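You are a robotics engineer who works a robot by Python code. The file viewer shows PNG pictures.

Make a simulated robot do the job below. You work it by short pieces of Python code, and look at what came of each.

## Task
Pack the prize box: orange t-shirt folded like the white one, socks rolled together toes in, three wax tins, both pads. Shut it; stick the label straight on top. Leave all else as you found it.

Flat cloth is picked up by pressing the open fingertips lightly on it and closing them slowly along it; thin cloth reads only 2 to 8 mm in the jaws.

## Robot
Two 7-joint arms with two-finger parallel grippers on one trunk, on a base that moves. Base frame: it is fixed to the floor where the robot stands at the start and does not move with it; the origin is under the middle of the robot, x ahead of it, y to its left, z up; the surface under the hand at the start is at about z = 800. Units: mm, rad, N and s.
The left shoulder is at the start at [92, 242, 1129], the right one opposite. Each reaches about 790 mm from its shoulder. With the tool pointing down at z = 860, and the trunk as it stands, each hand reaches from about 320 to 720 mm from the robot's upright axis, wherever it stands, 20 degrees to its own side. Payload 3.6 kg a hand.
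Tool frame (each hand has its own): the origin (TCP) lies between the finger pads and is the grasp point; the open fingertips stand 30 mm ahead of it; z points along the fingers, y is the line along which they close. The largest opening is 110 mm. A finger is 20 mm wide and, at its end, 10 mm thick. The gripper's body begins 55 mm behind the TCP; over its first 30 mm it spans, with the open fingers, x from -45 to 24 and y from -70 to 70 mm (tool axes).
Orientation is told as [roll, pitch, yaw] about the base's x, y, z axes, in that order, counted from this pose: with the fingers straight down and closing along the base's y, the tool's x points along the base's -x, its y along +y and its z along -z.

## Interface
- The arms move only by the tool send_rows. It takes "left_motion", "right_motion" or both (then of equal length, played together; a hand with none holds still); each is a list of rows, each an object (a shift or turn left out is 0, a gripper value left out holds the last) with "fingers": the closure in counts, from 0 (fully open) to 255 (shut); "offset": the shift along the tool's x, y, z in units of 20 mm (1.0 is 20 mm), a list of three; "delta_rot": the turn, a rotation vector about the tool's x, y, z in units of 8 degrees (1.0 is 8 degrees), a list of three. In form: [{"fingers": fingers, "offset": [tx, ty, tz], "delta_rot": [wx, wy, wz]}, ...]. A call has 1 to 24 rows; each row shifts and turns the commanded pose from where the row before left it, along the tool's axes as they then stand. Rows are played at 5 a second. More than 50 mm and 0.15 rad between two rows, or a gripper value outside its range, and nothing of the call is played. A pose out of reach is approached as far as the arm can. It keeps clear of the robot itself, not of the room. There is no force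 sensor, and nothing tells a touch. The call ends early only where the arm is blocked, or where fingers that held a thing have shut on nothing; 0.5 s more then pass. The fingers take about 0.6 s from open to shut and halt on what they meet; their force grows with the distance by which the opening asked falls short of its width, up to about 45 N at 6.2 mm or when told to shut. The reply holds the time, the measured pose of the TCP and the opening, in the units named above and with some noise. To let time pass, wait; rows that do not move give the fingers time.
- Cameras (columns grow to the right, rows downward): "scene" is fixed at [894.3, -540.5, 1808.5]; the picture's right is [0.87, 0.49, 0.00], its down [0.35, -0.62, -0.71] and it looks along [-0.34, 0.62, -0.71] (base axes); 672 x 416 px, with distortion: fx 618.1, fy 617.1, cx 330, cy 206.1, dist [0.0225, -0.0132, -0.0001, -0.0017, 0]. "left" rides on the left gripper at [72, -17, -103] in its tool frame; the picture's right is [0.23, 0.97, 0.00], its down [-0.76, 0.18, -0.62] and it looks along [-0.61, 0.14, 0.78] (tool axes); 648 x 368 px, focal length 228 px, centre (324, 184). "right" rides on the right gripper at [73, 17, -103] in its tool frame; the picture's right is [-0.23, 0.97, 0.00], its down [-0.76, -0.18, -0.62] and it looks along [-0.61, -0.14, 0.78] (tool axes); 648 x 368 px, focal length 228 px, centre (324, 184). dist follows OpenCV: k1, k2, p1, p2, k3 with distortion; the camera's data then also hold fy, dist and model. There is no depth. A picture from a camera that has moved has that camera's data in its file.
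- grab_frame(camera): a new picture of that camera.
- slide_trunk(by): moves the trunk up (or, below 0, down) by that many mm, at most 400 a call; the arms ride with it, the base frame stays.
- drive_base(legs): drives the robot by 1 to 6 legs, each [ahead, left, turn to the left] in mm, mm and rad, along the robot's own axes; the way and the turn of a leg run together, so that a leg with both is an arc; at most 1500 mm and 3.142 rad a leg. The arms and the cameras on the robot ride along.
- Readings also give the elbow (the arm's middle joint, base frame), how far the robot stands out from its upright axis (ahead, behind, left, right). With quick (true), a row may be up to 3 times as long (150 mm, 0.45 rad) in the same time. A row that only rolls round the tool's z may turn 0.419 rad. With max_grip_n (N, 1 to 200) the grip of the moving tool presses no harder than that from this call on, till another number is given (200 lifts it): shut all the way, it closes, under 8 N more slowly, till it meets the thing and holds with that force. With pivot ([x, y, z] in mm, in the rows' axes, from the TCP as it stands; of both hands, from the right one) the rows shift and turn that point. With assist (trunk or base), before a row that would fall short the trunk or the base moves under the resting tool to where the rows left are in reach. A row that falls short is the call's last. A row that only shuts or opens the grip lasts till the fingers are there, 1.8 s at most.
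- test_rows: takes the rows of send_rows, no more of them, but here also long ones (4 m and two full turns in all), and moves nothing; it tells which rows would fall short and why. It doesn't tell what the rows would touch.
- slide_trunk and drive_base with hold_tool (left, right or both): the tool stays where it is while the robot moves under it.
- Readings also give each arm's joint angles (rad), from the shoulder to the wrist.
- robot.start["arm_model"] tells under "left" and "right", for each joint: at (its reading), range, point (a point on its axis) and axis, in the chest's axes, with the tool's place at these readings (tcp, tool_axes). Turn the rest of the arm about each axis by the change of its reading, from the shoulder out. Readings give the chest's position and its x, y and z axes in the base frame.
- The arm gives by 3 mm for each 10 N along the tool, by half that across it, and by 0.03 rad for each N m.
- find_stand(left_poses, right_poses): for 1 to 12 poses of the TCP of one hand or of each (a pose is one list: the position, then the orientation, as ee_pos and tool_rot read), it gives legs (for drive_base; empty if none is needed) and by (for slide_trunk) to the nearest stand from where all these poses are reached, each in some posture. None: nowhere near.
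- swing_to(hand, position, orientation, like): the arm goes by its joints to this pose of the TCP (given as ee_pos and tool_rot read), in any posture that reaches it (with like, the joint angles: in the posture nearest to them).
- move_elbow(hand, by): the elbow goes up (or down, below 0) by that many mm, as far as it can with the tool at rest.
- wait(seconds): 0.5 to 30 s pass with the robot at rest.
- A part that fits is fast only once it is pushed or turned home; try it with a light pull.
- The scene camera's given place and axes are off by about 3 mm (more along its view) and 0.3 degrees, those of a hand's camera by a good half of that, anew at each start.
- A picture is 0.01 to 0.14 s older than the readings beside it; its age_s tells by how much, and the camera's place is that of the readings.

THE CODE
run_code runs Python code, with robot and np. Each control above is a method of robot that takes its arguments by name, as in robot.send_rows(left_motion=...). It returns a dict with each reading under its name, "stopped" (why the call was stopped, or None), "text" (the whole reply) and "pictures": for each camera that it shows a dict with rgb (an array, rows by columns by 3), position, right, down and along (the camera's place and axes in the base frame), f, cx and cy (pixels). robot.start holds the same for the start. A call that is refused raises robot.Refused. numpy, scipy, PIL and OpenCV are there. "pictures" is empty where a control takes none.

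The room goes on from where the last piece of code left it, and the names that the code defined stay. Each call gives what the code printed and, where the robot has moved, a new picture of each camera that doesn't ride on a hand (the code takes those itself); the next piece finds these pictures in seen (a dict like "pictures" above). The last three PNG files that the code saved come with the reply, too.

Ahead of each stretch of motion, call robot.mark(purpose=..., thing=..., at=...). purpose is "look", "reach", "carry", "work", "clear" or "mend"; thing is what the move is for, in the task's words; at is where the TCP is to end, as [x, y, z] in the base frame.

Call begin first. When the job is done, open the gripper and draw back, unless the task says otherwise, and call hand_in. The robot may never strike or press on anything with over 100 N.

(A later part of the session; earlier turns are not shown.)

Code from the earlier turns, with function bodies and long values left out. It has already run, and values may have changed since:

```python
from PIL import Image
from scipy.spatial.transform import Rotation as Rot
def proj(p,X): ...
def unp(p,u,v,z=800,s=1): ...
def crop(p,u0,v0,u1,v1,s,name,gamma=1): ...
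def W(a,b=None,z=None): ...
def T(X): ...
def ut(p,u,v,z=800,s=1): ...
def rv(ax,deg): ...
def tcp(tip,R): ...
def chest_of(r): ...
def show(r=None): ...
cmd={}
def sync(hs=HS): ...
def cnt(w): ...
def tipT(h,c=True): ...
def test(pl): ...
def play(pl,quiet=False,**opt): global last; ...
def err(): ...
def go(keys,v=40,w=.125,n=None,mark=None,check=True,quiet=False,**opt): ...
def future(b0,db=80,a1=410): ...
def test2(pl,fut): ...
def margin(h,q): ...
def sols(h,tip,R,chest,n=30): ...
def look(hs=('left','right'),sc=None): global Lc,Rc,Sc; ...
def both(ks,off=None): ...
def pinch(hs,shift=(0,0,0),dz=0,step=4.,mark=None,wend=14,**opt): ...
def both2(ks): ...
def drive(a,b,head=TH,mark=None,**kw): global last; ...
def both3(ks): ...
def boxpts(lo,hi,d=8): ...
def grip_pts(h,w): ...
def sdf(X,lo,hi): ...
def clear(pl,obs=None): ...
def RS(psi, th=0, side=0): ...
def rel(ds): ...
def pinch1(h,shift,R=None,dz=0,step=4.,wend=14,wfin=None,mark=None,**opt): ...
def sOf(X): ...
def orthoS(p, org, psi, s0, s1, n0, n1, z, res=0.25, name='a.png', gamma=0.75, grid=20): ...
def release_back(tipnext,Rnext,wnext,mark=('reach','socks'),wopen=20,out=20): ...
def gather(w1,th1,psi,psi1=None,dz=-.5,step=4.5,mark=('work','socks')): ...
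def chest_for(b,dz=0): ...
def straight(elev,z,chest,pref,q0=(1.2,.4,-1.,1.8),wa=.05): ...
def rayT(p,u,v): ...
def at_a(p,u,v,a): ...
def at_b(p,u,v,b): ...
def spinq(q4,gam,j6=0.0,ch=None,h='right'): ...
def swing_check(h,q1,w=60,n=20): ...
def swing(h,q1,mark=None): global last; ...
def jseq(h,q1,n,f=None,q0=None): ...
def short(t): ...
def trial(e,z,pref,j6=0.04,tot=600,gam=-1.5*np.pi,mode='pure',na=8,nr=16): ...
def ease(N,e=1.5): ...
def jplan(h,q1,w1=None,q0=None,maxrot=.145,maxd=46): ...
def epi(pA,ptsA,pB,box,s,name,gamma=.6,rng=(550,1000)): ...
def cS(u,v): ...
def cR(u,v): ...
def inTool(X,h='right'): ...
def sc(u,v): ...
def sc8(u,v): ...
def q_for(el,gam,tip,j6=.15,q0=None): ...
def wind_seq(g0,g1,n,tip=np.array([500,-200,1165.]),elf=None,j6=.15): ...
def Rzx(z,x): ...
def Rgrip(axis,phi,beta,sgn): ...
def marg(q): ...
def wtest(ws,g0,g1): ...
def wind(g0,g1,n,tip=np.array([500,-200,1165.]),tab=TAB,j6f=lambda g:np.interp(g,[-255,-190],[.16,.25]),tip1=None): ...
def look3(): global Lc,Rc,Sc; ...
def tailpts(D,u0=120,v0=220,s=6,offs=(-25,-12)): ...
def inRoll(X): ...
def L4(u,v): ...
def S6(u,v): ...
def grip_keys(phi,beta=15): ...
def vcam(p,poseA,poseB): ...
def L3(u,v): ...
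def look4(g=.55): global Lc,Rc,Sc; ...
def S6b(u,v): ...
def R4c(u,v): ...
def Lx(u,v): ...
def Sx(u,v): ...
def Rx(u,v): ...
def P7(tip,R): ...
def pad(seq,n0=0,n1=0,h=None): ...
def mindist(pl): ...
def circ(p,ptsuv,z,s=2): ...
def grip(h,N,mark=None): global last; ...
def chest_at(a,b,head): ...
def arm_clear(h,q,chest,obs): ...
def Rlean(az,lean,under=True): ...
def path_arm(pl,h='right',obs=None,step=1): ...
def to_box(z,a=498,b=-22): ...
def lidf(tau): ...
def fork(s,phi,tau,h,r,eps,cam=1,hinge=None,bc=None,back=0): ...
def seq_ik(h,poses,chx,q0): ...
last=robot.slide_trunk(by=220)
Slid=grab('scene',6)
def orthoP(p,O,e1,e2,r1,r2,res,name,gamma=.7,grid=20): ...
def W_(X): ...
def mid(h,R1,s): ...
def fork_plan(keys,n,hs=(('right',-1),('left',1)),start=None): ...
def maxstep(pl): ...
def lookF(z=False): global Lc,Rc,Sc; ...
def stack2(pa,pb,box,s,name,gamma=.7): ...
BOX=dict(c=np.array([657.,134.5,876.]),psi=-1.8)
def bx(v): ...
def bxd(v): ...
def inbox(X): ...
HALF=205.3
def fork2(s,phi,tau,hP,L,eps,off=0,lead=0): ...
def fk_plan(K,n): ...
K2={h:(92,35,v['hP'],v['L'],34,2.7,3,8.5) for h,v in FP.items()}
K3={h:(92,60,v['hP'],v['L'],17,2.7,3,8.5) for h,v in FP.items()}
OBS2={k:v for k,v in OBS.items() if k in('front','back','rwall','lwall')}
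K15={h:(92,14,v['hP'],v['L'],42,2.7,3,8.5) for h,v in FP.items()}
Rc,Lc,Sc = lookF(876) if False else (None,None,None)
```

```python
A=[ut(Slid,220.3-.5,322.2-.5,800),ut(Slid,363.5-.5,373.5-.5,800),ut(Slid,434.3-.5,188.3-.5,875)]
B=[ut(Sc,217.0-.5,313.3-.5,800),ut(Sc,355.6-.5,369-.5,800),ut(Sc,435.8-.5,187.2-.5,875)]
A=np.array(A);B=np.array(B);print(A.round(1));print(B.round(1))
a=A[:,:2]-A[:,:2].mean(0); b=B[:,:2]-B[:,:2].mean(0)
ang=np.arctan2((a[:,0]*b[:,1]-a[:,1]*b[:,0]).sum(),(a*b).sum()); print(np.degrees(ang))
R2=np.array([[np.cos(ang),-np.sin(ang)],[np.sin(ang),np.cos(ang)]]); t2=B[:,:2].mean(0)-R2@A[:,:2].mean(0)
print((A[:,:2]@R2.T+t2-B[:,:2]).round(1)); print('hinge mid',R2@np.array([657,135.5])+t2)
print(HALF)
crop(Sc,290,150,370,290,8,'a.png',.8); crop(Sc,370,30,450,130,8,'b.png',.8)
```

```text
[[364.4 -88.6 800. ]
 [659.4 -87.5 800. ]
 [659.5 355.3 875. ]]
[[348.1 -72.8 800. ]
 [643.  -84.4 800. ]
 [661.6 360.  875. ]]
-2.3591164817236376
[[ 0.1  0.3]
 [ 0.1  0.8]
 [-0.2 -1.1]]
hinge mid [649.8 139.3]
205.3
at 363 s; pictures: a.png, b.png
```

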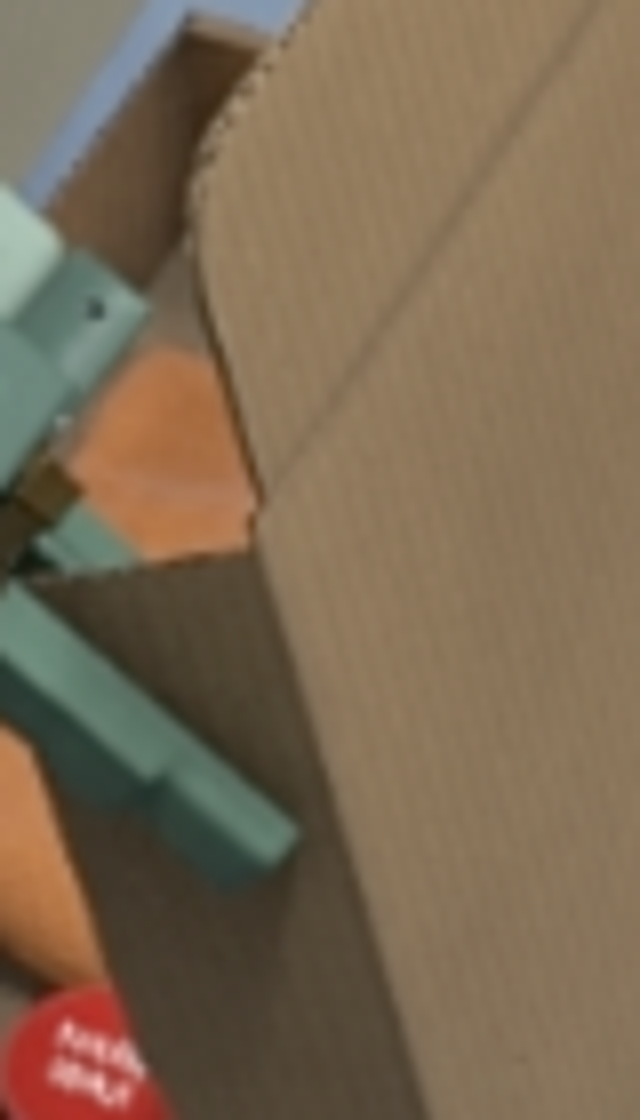

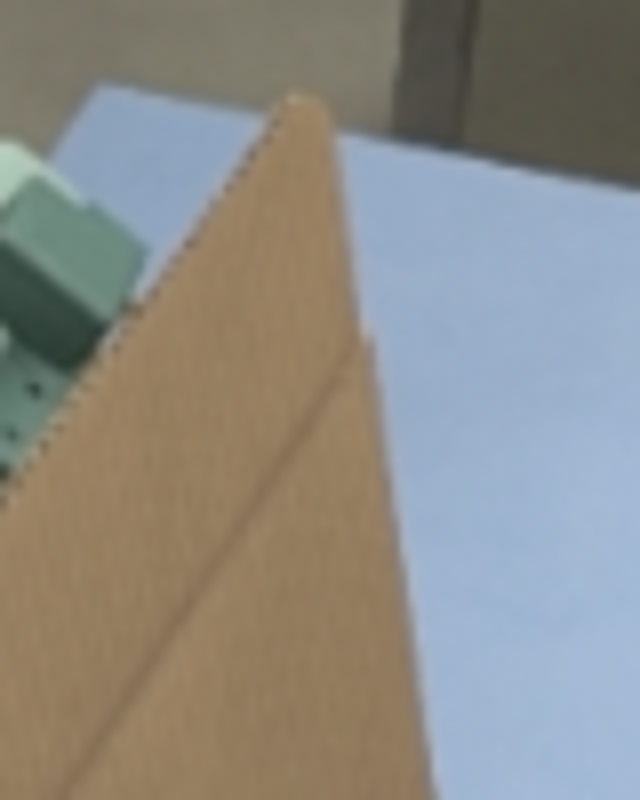

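```python
BOX['c']=np.array([649.8,138.4,876.]); BOX['psi']=-2.25
for tau in (10,12,14,16,18):
    up_,n=lidf(tau)
    print(tau,[np.round(proj(Sc,W(bx(289*up_+np.array([0,s*207,0])))),1) for s in (-1,1)])
print((321.4,213.5),(415.5,71.4))
for h in ('left','right'): print(h,inbox(tipT(h)).round(1))
```

```text
10 [array([333.5, 217.4]), array([424.1,  73.2])]
12 [array([327.3, 216.2]), array([419. ,  72.8])]
14 [array([321.3, 215.3]), array([413.9,  72.7])]
16 [array([315.3, 214.6]), array([408.9,  72.7])]
18 [array([309.5, 214. ]), array([404. ,  72.8])]
(321.4, 213.5) (415.5, 71.4)
left [-72.3 199.4 196.3]
right [ -60.2 -208.6  196.7]
at 363 s; pictures: none, as the robot has not moved
```

```python
from PIL import ImageDraw
def overlay(p,lines,box,s,name,gamma=.7):
    u0,v0,u1,v1=box
    a=(255*(p['rgb'][v0:v1,u0:u1]/255.)**gamma).astype(np.uint8); im=Image.fromarray(a).resize(((u1-u0)*s,(v1-v0)*s),Image.BICUBIC); d=ImageDraw.Draw(im)
    for pts,col in lines:
        pts=np.array(pts,float); Q=np.vstack([np.linspace(pts[i],pts[i+1],12) for i in range(len(pts)-1)])
        uv=np.array([proj(p,W(q)) for q in Q]); ok=uv[:,0]>-5000; uv=((uv+.5)-[u0,v0])*s
        for i in range(len(uv)-1):
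            if ok[i] and ok[i+1]: d.line([tuple(uv[i]),tuple(uv[i+1])],fill=col,width=1)
    im.save(name)
up_,n=lidf(14)
for p,s,name in ((Lc,1,'L.png'),(Rc,-1,'R.png')):
    o=np.array([0,s,0.]); L_=[]
    L_.append(([bx(HALF*o),bx(HALF*o+289*up_)],'red'))
    L_.append(([bx(HALF*o+67*n+120*up_),bx(HALF*o+67*n+270*up_)],'yellow'))
    L_.append(([bx(-HALF*o+289*up_),bx(HALF*o+289*up_)],'cyan'))
    overlay(p,L_,(200,0,450,300),4,name)
```

```text
at 363 s; pictures: L.png, R.png
```

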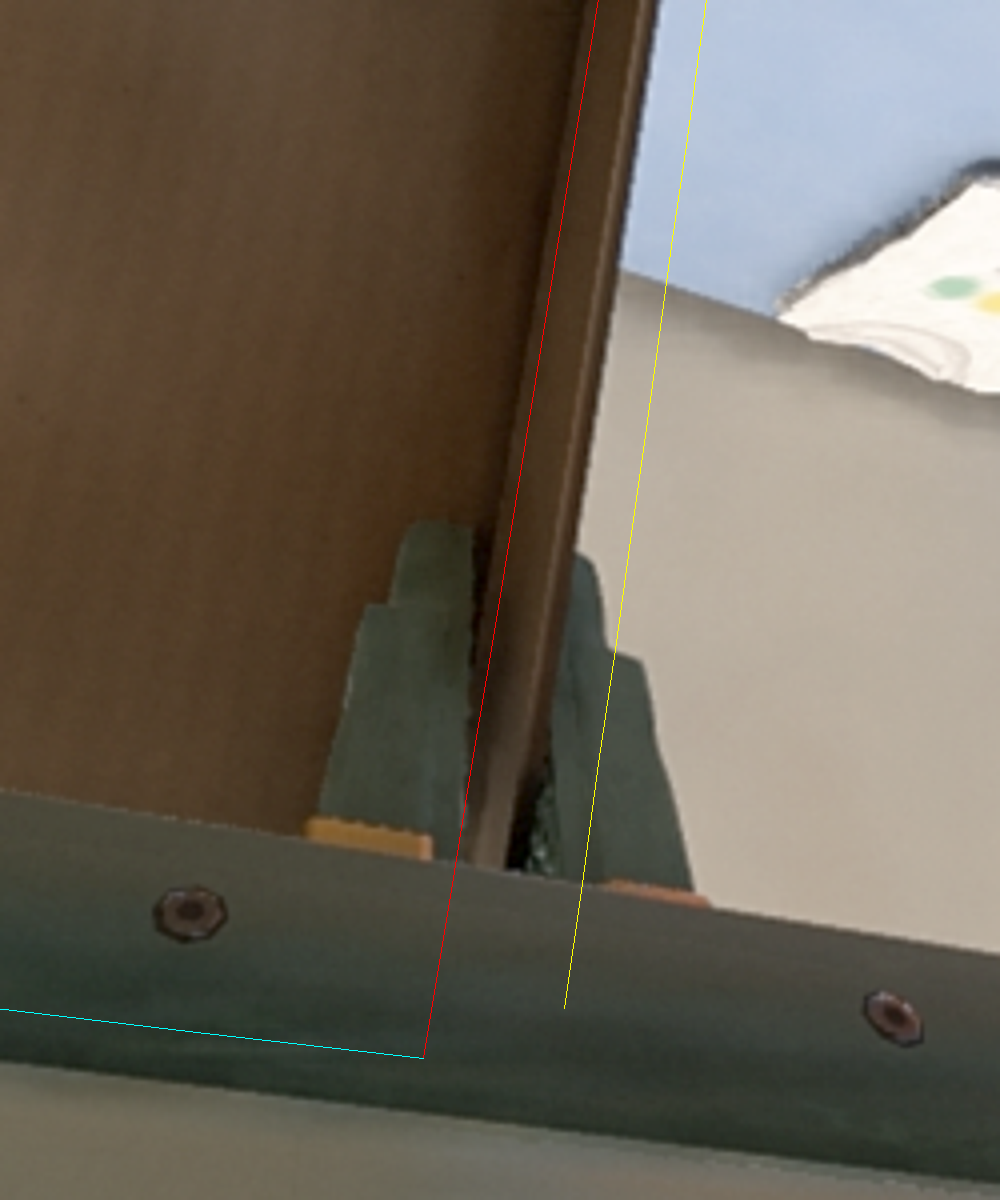

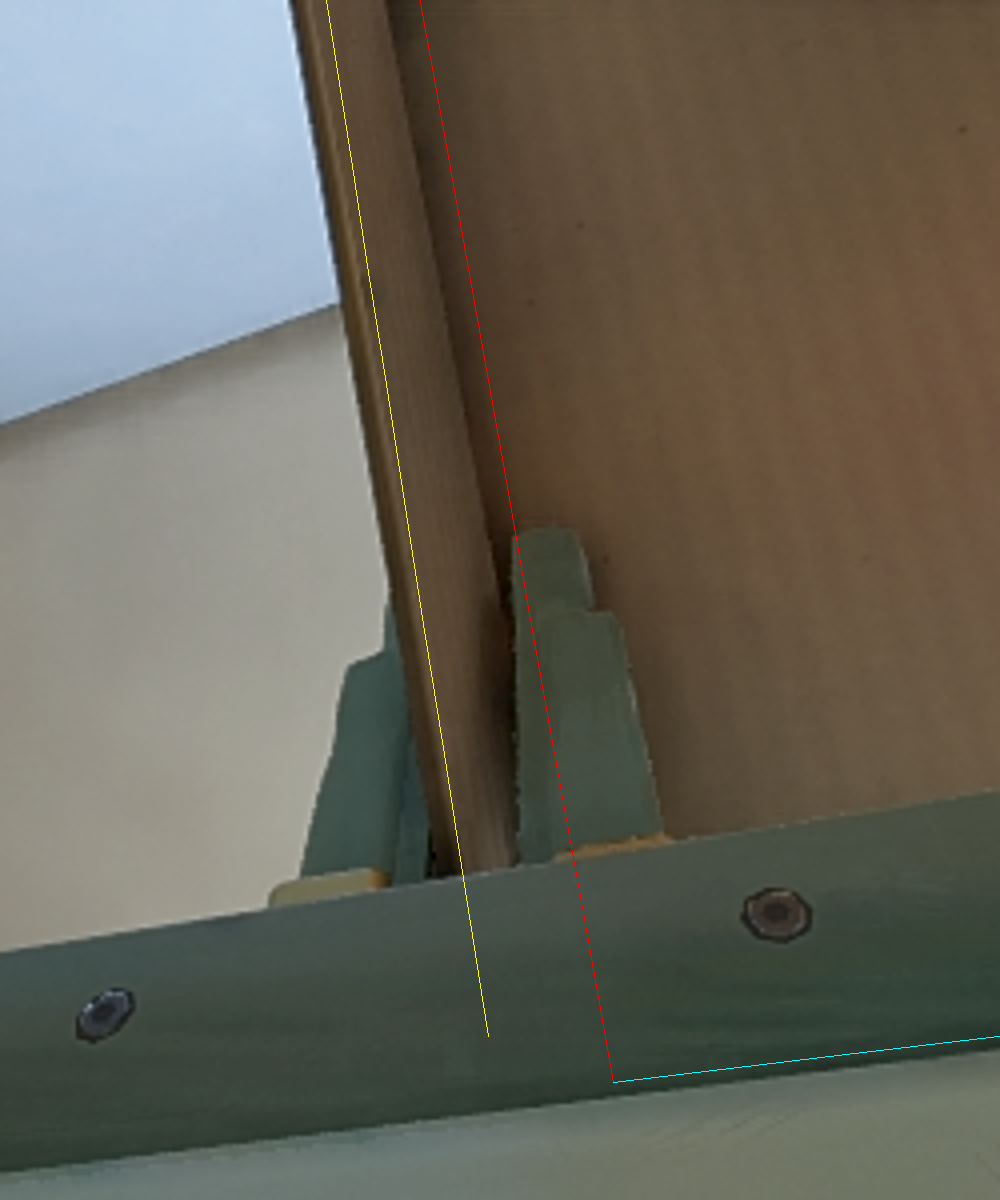

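```python
def lidhit(p,u,v,tau,nn):
    up_,n=lidf(tau); o=T(p['position']); d=T(unp(p,u,v,0))-o if False else None
    dd=p['along']+p['right']*(u-p['cx'])/p['f']+p['down']*(v-p['cy'])/p['f']
    d=T(p['position']+dd*100)-o
    ob=inbox(o); db=inbox(o+d)-ob
    t=(nn-ob@n)/(db@n); X=ob+t*db
    return np.round([X@up_,X[1],X@n],1)
for nm,p,pts in (('L',Lc,[((585,0),1.5),((497,520),1.5),((640,0),67),((530,750),67),((660,0),67),((548,740),67)]),('R',Rc,[((388,0),1.5),((500,570),1.5),((308,0),67),((450,860),67),((293,0),67),((433,850),67)])):
    for (u,v),nn in pts: print(nm,lidhit(p,200+u/4-.5,v/4-.5,14,nn))
```

```text
L [ 69.4 202.1   1.5]
L [188.9 202.    1.5]
L [142.5 196.2  67. ]
L [242.8 197.   67. ]
L [141.3 198.9  67. ]
L [241.2 198.9  67. ]
R [  77.1 -211.6    1.5]
R [ 200.5 -209.     1.5]
R [ 150.9 -207.5   67. ]
R [ 253.1 -206.4   67. ]
R [ 150.1 -209.3   67. ]
R [ 251.8 -207.9   67. ]
at 363 s; pictures: none, as the robot has not moved
```

```python
BOX['c']=np.array([649.8,134.4,876.])
def fpar(h,tau,eps):
    up_,n=lidf(tau); X=inbox(tipT(h)); e=np.radians(eps); L=(67-X@n)/np.sin(e); return X@up_+L*np.cos(e),L
Ka={};Kb={}
for h in ('right','left'):
    hP,L=fpar(h,14,42); print(h,hP,L)
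    Ka[h]=(92,14,hP,L,42,2.7,3,8.5); 
    t0,R0_=fork2(-1 if h=='right' else 1,*Ka[h][:7]); print((t0-tipT(h)).round(1),np.degrees(Rot.from_matrix(R0_.T@cmd[h][1]).magnitude()))
    Kb[h]=(92,23,hP,L-(4 if h=='right' else 0),39,2.7,3,8.5)
pl=fk_plan({h:[Ka[h],Kb[h]] for h in Ka},4)
print(maxstep(pl)); print(short(test(pl)))
```

```text
right 267.6360409117749 83.68952003364024
[-0.1 -0.6 -0. ] 0.44999999999999996
left 257.1546351498631 66.09217933230626
[-0.   0.7 -0. ] 0.45000000000000023
[(15, np.float64(0.038)), (14, np.float64(0.038))]
OK
at 363 s; pictures: scene
```

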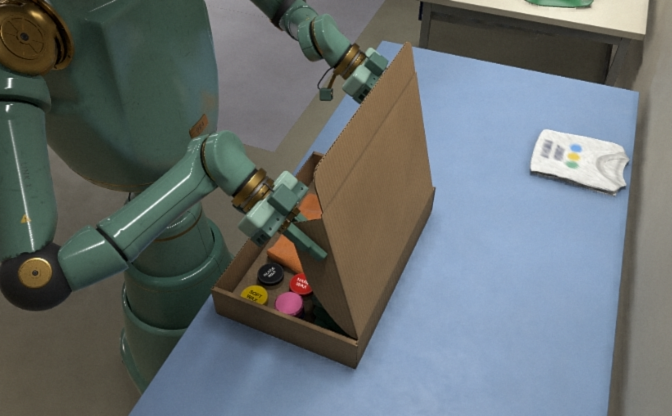

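```python
robot.mark(purpose='work',thing='prize box lid',at=[round(float(x),1) for x in pl['right'][-1][0]])
S14=Sc
play(pl); lookF()
def lidlines(tau,phi=92,ff=0):
    up_,n=lidf(tau); y=np.array([0,1.,0]); c=np.array([0,4.,0]); L_=[]
    L_.append(([bx(c-207*y),bx(c-207*y+289*up_),bx(c+207*y+289*up_),bx(c+207*y)],'red'))
    f=np.cos(np.radians(ff))*up_+np.sin(np.radians(ff))*n
    L_.append(([bx(c-200*y+289*up_),bx(c-200*y+289*up_+72*f),bx(c+200*y+289*up_+72*f),bx(c+200*y+289*up_)],'cyan'))
    L_.append(([bx(c+[2.5,-222,-76]),bx(c+[-292.5,-222,-76]),bx(c+[-292.5,-222,-1]),bx(c+[2.5,-222,-1]),bx(c+[2.5,-222,-76]),bx(c+[2.5,222,-76]),bx(c+[2.5,222,-1])],'yellow'))
    return L_
overlay(Sc,lidlines(23),(180,20,460,390),3,'S.png',.8)
```

```text
rows 4
stopped: None t 364.6
left tipT [ 552.4  341.2 1058.3] zT [0.886, 0.018, -0.463] yT [-0.04, 1.0, -0.04] w 8.5 q [0.22, 0.72, -0.75, 2.27, 0.14, -1.46, 1.54] elb [ 188.5  567.3 1112.9]
right tipT [ 544.7  -66.  1061.3] zT [0.881, -0.086, -0.466] yT [0.12, 0.99, 0.04] w 8.5 q [0.5, 0.81, -1.1, 2.29, 0.23, -1.71, 1.93] elb [ 239.  -314.1 1150. ]
base [ 87.3 135.8] 0.03 chest [ 104.3  135.9 1354.5] [-468.0, 295.0]
 err left [-1.7 -1.1  2.8] [-0.008, -0.008, 0.002]
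 err right [-1.2  0.3  2.6] [0.01, -0.006, -0.001]
at 365 s; pictures: scene, R.png, L.png, S.png
```

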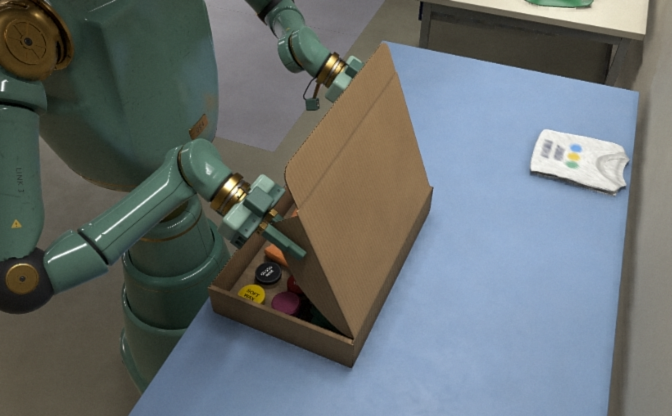

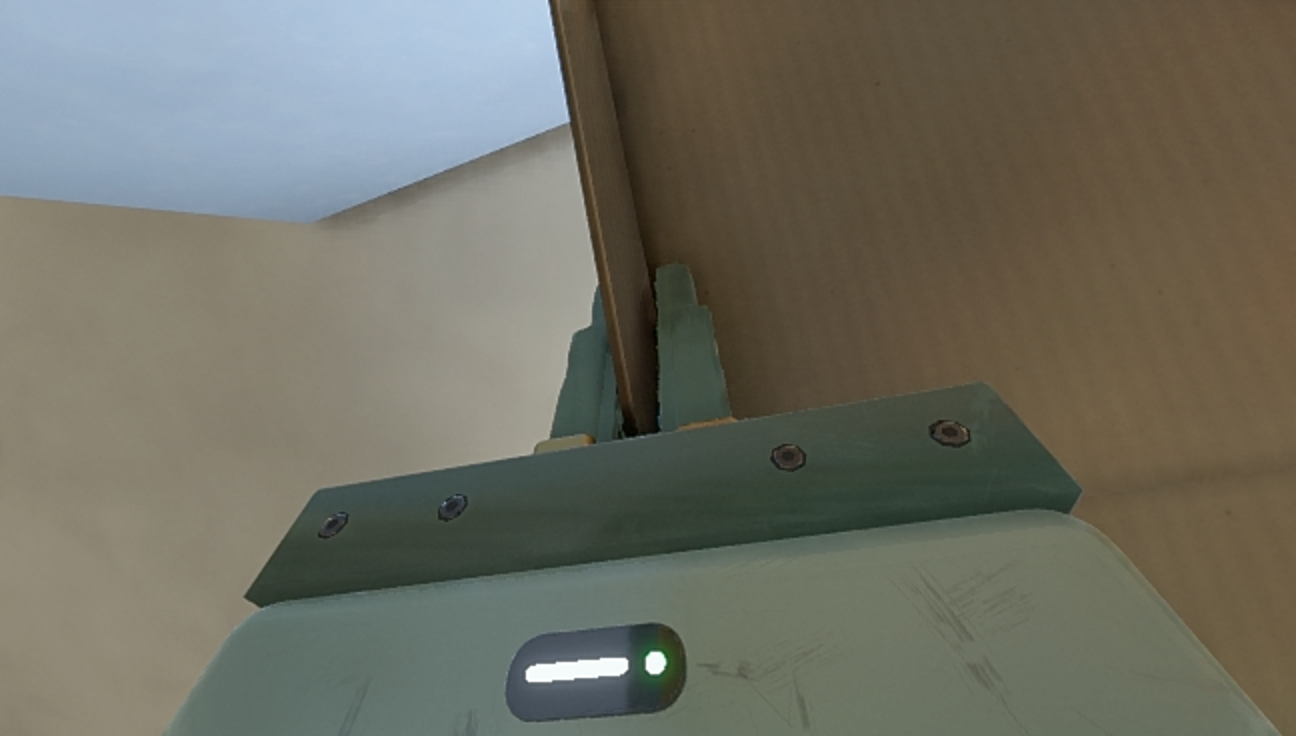

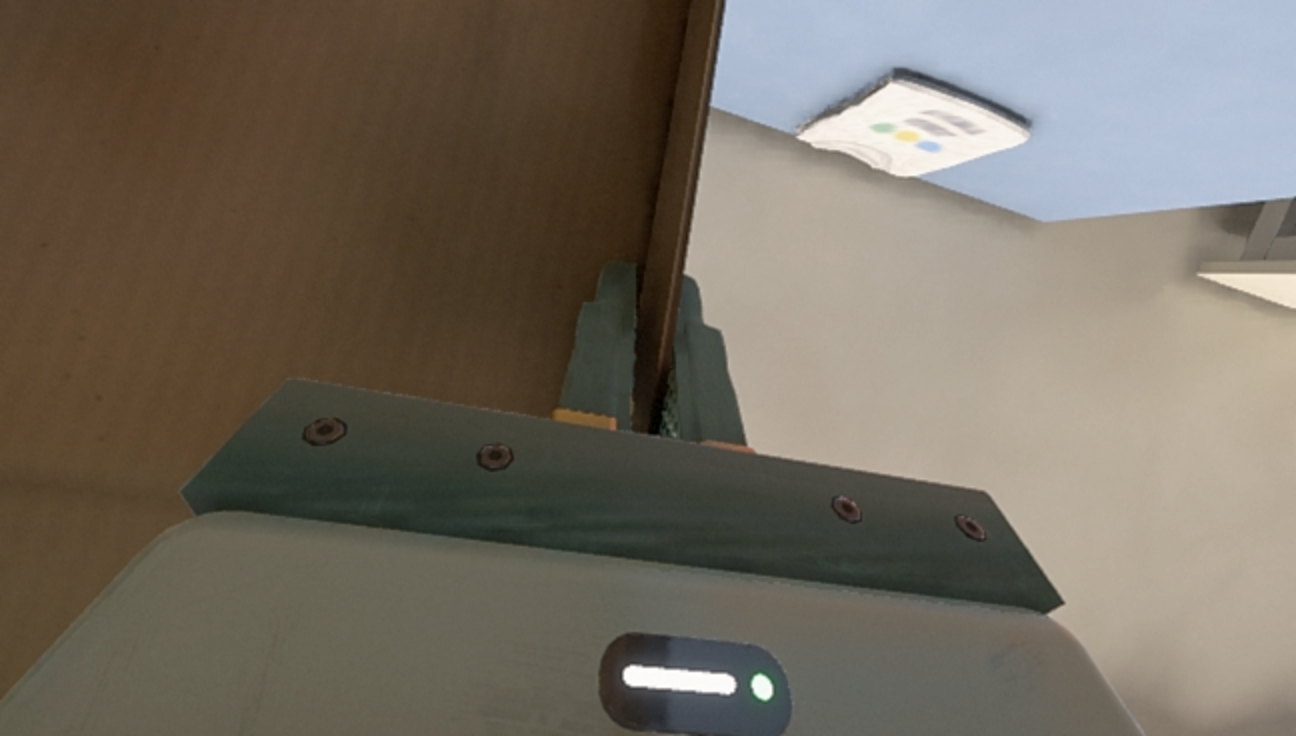

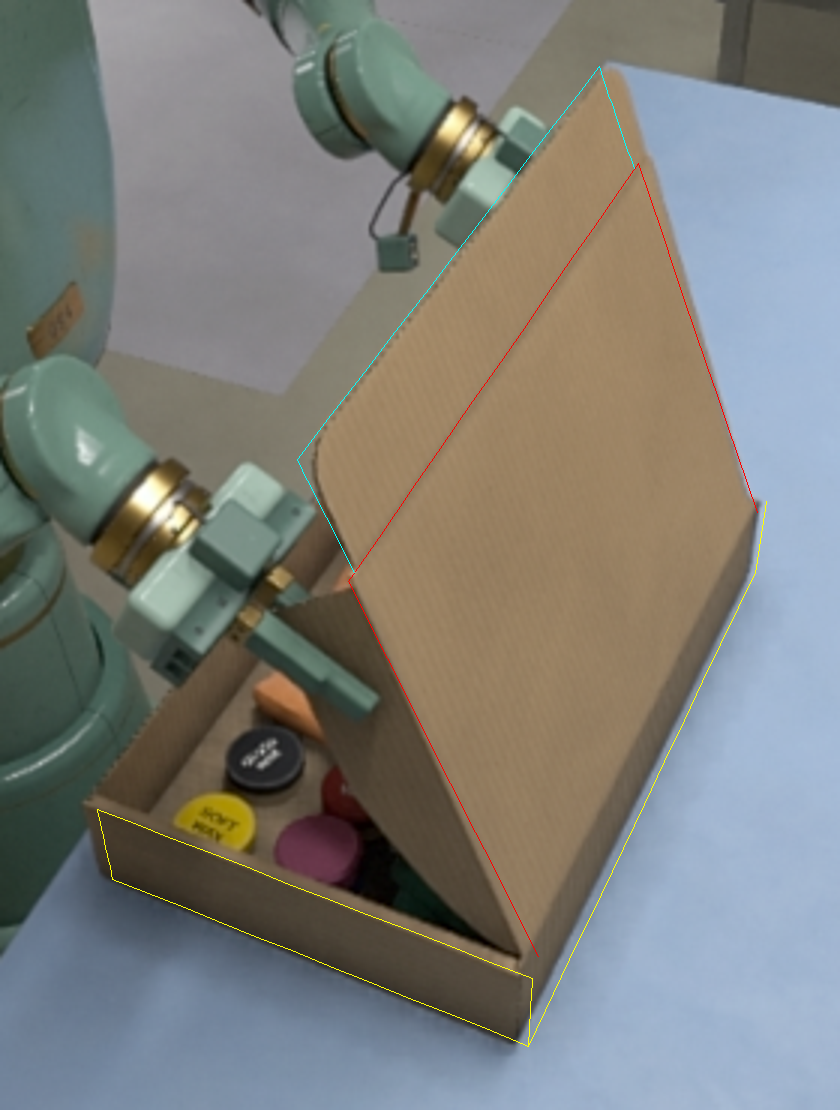

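```python
r=robot.grab_frame(camera='left'); print(r['text'][:1500])
for h,p,c in (('left',Lc,[72,-17,-103]),('right',Rc,[73,17,-103])):
    print(h,(p['position']-(cmd[h][0]+cmd[h][1]@np.array(c))).round(1))
stack2(S14,Sc,(195,270,255,330),10,'a.png')
stack2(S14,Sc,(330,320,390,380),10,'b.png')
stack2(S14,Sc,(405,165,465,225),10,'c.png')
```

```text
taken
left [-1.  -1.8  1.1]
right [-1.1  0.7  2.1]
at 365 s; pictures: a.png, b.png, c.png
```

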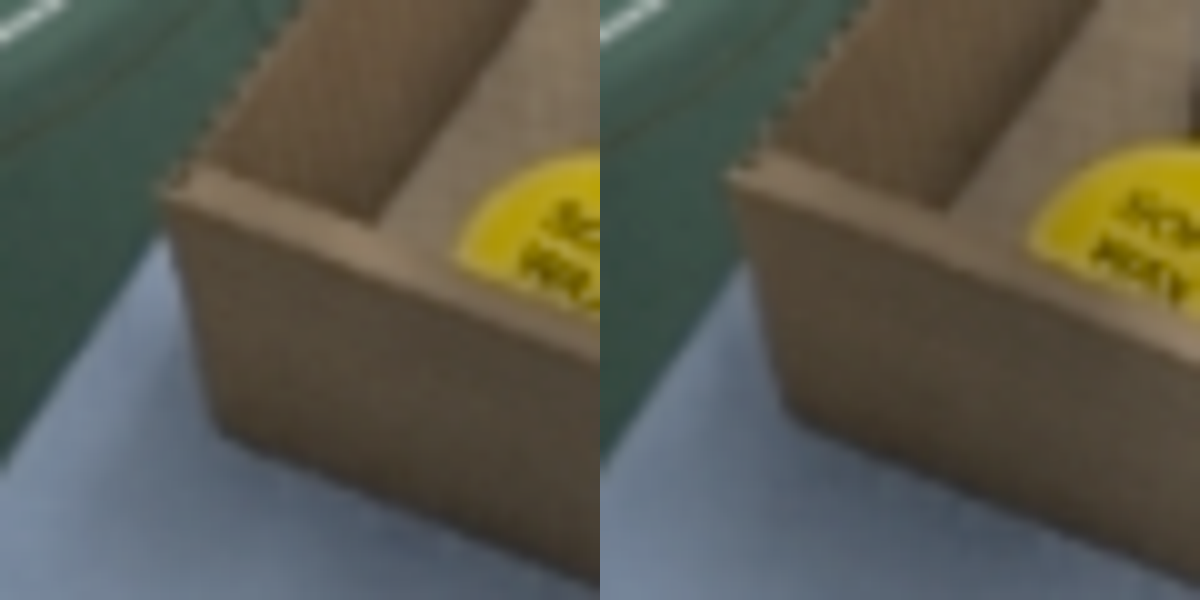

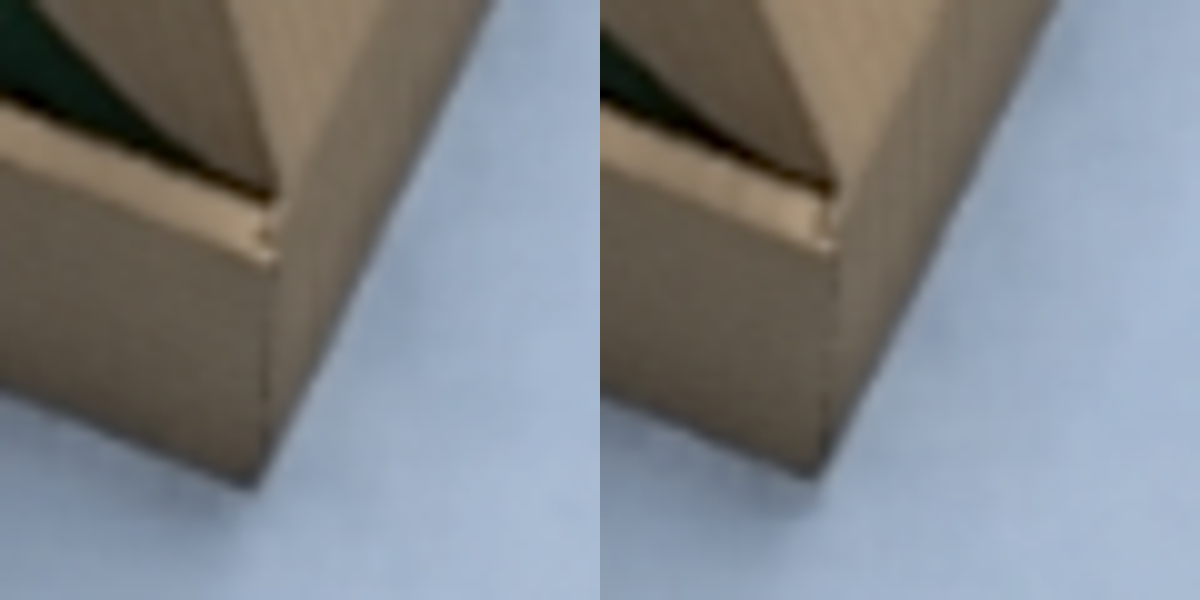

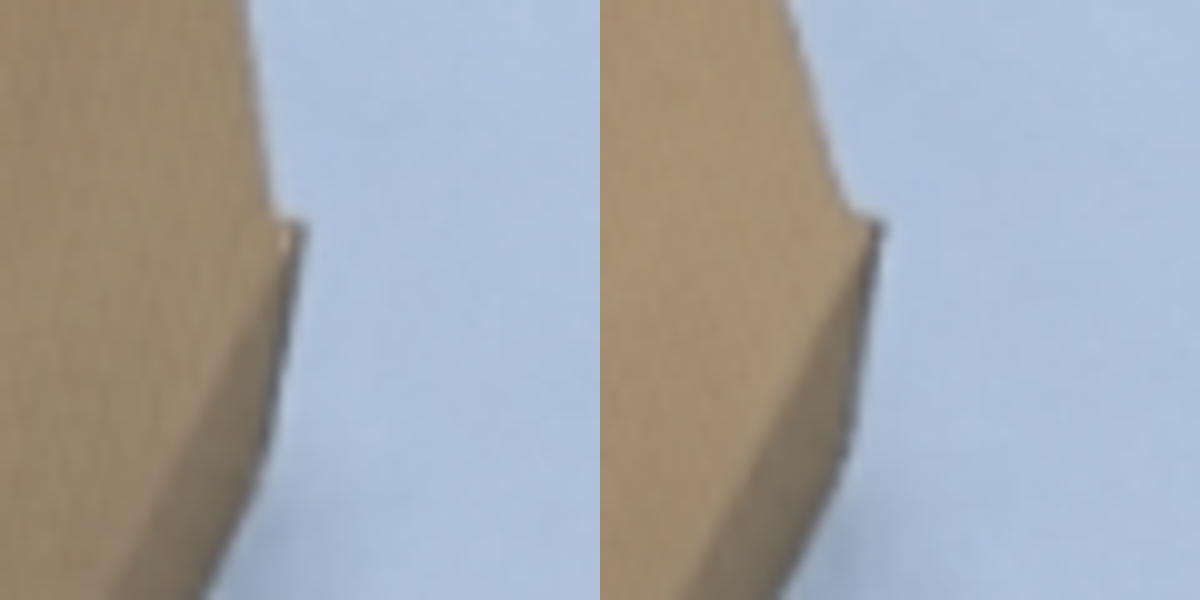

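```python
REF=np.array([[-292.5,-222,-76],[2.5,-222,-76],[2.5,222,-1]])
def boxfit(p,px,idx=(0,1,2),setit=True):
    B=np.array([ut(p,u-.5,v-.5,876+REF[i][2]) for (u,v),i in zip(px,idx)])[:,:2]; A=REF[list(idx)][:,:2]
    a=A-A.mean(0); b=B-B.mean(0); ang=np.arctan2((a[:,0]*b[:,1]-a[:,1]*b[:,0]).sum(),(a*b).sum())
    R2=np.array([[np.cos(ang),-np.sin(ang)],[np.sin(ang),np.cos(ang)]]); t2=B.mean(0)-R2@A.mean(0)
    print('scene hinge',t2.round(1),'psi',round(np.degrees(ang),2),'res',(A@R2.T+t2-B).round(1).tolist())
    if setit: BOX['c']=np.array([t2[0],t2[1]-3.5,876.]); BOX['psi']=float(np.degrees(ang))
boxfit(S14,[(217.0,313.3),(355.6,369),(435.8,187.2)],setit=False)
boxfit(Sc,[(195+18.8,270+41.6),(330+21.7,320+48.0),(405+28.9,165+22.2)])
for tau in (20,21,22,23):
    up_,n=lidf(tau); print(tau,[np.round(proj(Sc,W(bx(289*up_+np.array([0,s*207+3.5,0])))),1) for s in (-1,1)])
print((180+349/3-.5,20+578/3-.5),(180+652/3-.5,20+157/3-.5))
up_,n=lidf(21.7)
orthoP(Sc,bx([0,-203,0]),bxd(up_),bxd(n),(-10,300),(-10,100),.3,'a.png')
```

```text
scene hinge [649.7 137.6] psi -2.33 res [[0.2, 0.5], [0.2, 0.1], [-0.4, -0.7]]
scene hinge [643.9 136.4] psi -2.8 res [[0.6, 0.6], [-0.1, -0.2], [-0.5, -0.4]]
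20 [array([298.8, 212.7]), array([397.2,  73. ])]
21 [array([296. , 212.5]), array([394.8,  73.3])]
22 [array([293.3, 212.4]), array([392.4,  73.5])]
23 [array([290.6, 212.4]), array([390.1,  73.8])]
(295.8333333333333, 212.16666666666666) (396.83333333333337, 71.83333333333334)
at 365 s; pictures: a.png
```

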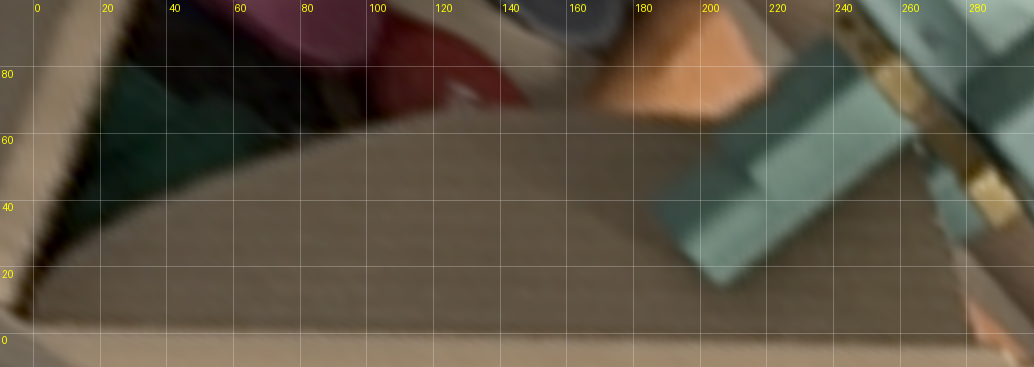

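```python
print(OBS2)
for h in ('right','left'):
    up_,n=lidf(20.7); X=inbox(tipT(h,False)); z=rv([0,0,1],-BOX['psi'])@T(cmd[h][1][:,2]); print(h,round(X@up_,1),round(X@n,1),X[1].round(1),np.degrees(np.arctan2(-z@n,-z@up_)).round(1))
print([ (j['range']) for j in robot.start['arm_model']['right']['joints']] if 'joints' in robot.start['arm_model']['right'] else robot.start['arm_model']['right'])
```

```text
{'front': ([356, -85, 800], [374, 364, 876]), 'back': ([655, -85, 800], [660, 355, 874]), 'rwall': ([364, -85, 800], [660, -73, 874]), 'lwall': ([364, 343, 800], [660, 355, 874])}
right 205.0 18.1 -203.5 41.2
left 206.4 30.6 203.5 41.2
{'at': [1.96507, 0.28693, -1.46468, 2.08864, -1.97973, 1.9696, -1.96873], 'range': [[-1.15192, 2.96706], [-0.40143, 2.56563], [-2.56563, 2.56563], [0.03491, 2.51327], [-2.86234, 2.86234], [-2.86234, 2.86234], [-3.00197, 3.00197]], 'point': [[19.4, -173.9, 0.1], [19.4, -241.9, 0.1], [102.3, -268.4, 34.7], [302.0, -302.4, 121.2], [304.8, -206.5, 133.2], [256.2, -16.8, 132.5], [267.3, -16.5, 78.7]], 'axis': [[0.0, -1.0, -0.0002], [0.3845, 0.0002, -0.9231], [0.8854, -0.283, 0.3688], [-0.41, -0.1017, 0.9064], [-0.248, 0.9688, -0.0035], [-0.6802, 0.3398, -0.6495], [0.2028, 0.0061, -0.9792]], 'slides': [False, False, False, False, False, False, False], 'tcp': [294.7, -15.7, -53.5], 'tool_axes': [[-0.9792, 0.0015, -0.2028], [0.0003, 1.0, 0.0063], [0.2028, 0.0061, -0.9792]]}
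at 365 s; pictures: none, as the robot has not moved
```

```python
def boxparts(tau,ff):
    up_,n=lidf(tau); y=np.array([0,1.,0]); I=np.eye(3); Z=np.zeros(3)
    f=np.cos(np.radians(ff))*up_+np.sin(np.radians(ff))*n; g=np.cross(f,y)
    return {'front':(Z,I,[-292.5,-222,-76],[-289,222,0]),'back':(Z,I,[-1,-222,-76],[2.5,222,0]),
      'rw':(Z,I,[-292.5,-222,-76],[2.5,-209.5,0]),'lw':(Z,I,[-292.5,209.5,-76],[2.5,222,0]),
      'lid':(Z,np.array([up_,y,n]),[0,-207,-1.5],[289,207,1.5]),
      'ff':(289*up_,np.array([f,y,g]),[0,-200,-1.5],[72,200,1.5]),
      'rf':(Z,np.array([up_,y,n]),[60,-208,0],[270,-204,67]),'lf':(Z,np.array([up_,y,n]),[60,204,0],[270,208,67]),
      'table':(Z,I,[-400,-900,-200],[500,900,-76])}
def bclear(h,seq,taus,ffs,skip=(),lim=20):
    res={}; Rb=rv([0,0,1],-BOX['psi'])
    taus=np.broadcast_to(taus,(len(seq),)); ffs=np.broadcast_to(ffs,(len(seq),))
    for i,(p,R,f) in enumerate(seq):
        F,B=grip_pts(h,110*(1-f/255))
        for nm,X in (('fing',F),('body',B)):
            Y=(T(p+X@R.T)-BOX['c'])@Rb.T
            for k,(O,A,lo,hi) in boxparts(taus[i],ffs[i]).items():
                if nm+'-'+k in skip: continue
                d=sdf((Y-O)@A.T,lo,hi).min()
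                if d<res.get((nm,k),(1e9,))[0]: res[(nm,k)]=(d,i)
    print(' bclear',h,{k[0]+'-'+k[1]:(round(v[0]),v[1]) for k,v in res.items() if v[0]<lim})
def tip2par(up,n,eps): e=np.radians(eps); L=(67-n)/np.sin(e); return up+L*np.cos(e),L
hR,LR=tip2par(205,18.1,41.2); hL,LL=tip2par(206.4,30.6,41.2); print(hR,LR,hL,LL)
KD={'right':[(92,20.7,hR,LR,41.2,2.7,3,8.5),(92,38,hR-1.5,LR,35,2.7,3,8.5),(92,58,hR-3,LR,26,2.7,3,8.5)],
    'left':[(92,20.7,hL,LL,41.2,2.7,3,8.5),(92,38,hL-1,LL,39,2.7,3,8.5),(92,58,hL-2,LL,36,2.7,3,8.5)]}
pl=fk_plan(KD,10); print(maxstep(pl),short(test(pl)))
taus=20.7+ease(10)*37.3
for h in pl: bclear(h,pl[h],taus,0)
chx=chest_of(last)
for h in pl: print(h,seq_ik(h,[(T(p+30*R[:,2]),R) for p,R,f in pl[h]],chx,last[h+'_joint angles'])[3][-1].round(2))
for (u,n_,e) in ((226,45,45),(226,45,42),(230,45,42),(235,45,40)):
    hp,L=tip2par(u,n_,e); tp,R_=fork2(1,90,58,hp,L,e,1,0); s=[(tcp(tp,R_),R_,cnt(3))]*12
    print(u,n_,e,tp.round(0)); bclear('left',s,58,np.linspace(0,108,12),lim=30)
```

```text
260.85802001199727 74.23832163822594 247.97938503960532 55.26124555483485
[(19, np.float64(0.049)), (18, np.float64(0.067))] OK
 bclear right {'fing-lid': (8, 0), 'fing-rf': (-2, 7), 'body-front': (16, 8), 'body-rf': (1, 9)}
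 bclear left {'fing-lf': (-2, 0), 'body-front': (10, 9), 'body-lf': (11, 9)}
right [ 0.1  0.7 -1.4  1.9 -0.8 -1.6  2.5]
left [-0.1  0.7 -1.   1.7 -1.3 -1.3  2.6]
226 45 45 [439. 347. 958.]
 bclear left {'fing-ff': (2, 11), 'fing-lf': (-2, 0), 'body-front': (21, 0), 'body-lw': (22, 0), 'body-ff': (7, 7)}
226 45 42 [439. 347. 958.]
 bclear left {'fing-ff': (1, 11), 'fing-lf': (-2, 0), 'body-front': (27, 0), 'body-lw': (28, 0), 'body-ff': (3, 7)}
230 45 42 [435. 348. 960.]
 bclear left {'fing-ff': (0, 11), 'fing-lf': (-2, 0), 'body-ff': (6, 6)}
235 45 40 [431. 348. 962.]
 bclear left {'fing-ff': (-1, 10), 'fing-lf': (-2, 0), 'body-ff': (4, 6)}
at 365 s; pictures: scene
```

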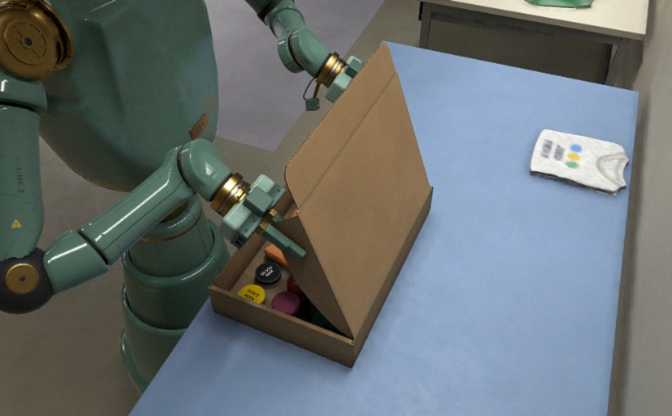

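```python
up_,n=lidf(20.7); PP={}
for h in ('right','left'):
    X=inbox(tipT(h)); PP[h]=tip2par(X@up_,X@n,41.3); print(h,X@up_,X@n,PP[h])
(hR,LR),(hL,LL)=PP['right'],PP['left']
KD={'right':[(92,20.7,hR,LR,41.3,2.7,3,8.5),(92,38,hR,LR,35,2.7,3,8.5),(92,58,hR,LR,27,2.7,3,8.5)],
    'left':[(92,20.7,hL,LL,41.3,2.7,3,8.5),(92,38,hL,LL,38,2.7,3,8.5),(92,58,hL,LL,33,2.7,3,8.5)]}
pl=fk_plan(KD,10); print(maxstep(pl),short(test(pl)))
for h in pl: bclear(h,pl[h],taus,0)
robot.mark(purpose='work',thing='prize box lid',at=[round(float(x),1) for x in pl['right'][-1][0]])
S21=Sc
play(pl); lookF()
def lidlines(tau,ff=0,db=3.5):
    up_,n=lidf(tau); y=np.array([0,1.,0]); c=np.array([0,db,0]); L_=[]
    L_.append(([bx(c-207*y),bx(c-207*y+289*up_),bx(c+207*y+289*up_),bx(c+207*y)],'red'))
    f=np.cos(np.radians(ff))*up_+np.sin(np.radians(ff))*n
    L_.append(([bx(c-200*y+289*up_),bx(c-200*y+289*up_+72*f),bx(c+200*y+289*up_+72*f),bx(c+200*y+289*up_)],'cyan'))
    L_.append(([bx(c+[2.5,-222,-76]),bx(c+[-292.5,-222,-76]),bx(c+[-292.5,-222,-1]),bx(c+[2.5,-222,-1]),bx(c+[2.5,-222,-76]),bx(c+[2.5,222,-76]),bx(c+[2.5,222,-1])],'yellow'))
    return L_
overlay(Sc,lidlines(58),(140,60,460,390),3,'S.png',.8)
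```

```text
right 202.10173090953475 17.843794812910232 (np.float64(258.05506510381366), np.float64(74.47891054420663))
left 203.23720172443927 30.048528639782756 (np.float64(245.29817893208545), np.float64(55.98693632756739))
[(18, np.float64(0.049)), (18, np.float64(0.062))] OK
 bclear right {'fing-lid': (8, 0), 'fing-rf': (-2, 8), 'body-front': (15, 8), 'body-rf': (1, 9)}
 bclear left {'fing-lid': (20, 0), 'fing-lf': (-2, 0), 'body-front': (13, 8), 'body-lf': (9, 9)}
STOPPED time: 366.1
left_ee_pos: [420.0, 396.1, 1008.9]
left_tool_rot: [-0.312, -1.371, 0.447]
left_width: 8.2
left_joint angles: [-0.059, 0.75, -0.89, 2.11, -0.747, -1.175, 1.991]
left_elbow: [47.9, 583.9, 1109.8]
right_ee_pos: [457.4, -5.4, 1012.3]
right_tool_rot: [0.237, -1.307, -0.22]
right_width: 8.2
right_joint angles: [0.283, 0.81, -1.318, 2.164, -0.41, -1.655, 2.231]
right_elbow: [224.0, -286.9, 1126.8]
left joints allow a turn about the tool's z of: [6.283, -2.793]
right joints allow a turn about the tool's z of: [2.269, -6.283]
trunk travel left (down, up): [-468.0, 295.0]
robot x, y, heading: [70.4, 145.4, 0.121]
stands out: [410.0, 300.0, 510.0, 520.0]
chest position: [87.0, 147.6, 1354.7]
chest axes: [[0.992, 0.1202, -0.0393], [-0.1203, 0.9927, 0.0], [0.039, 0.0048, 0.9992]]
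stopped in row 6 (left hand): the held thing left the tool; the commanded pose is now the measured one
at 366 s; pictures: scene, R.png, L.png, S.png
```

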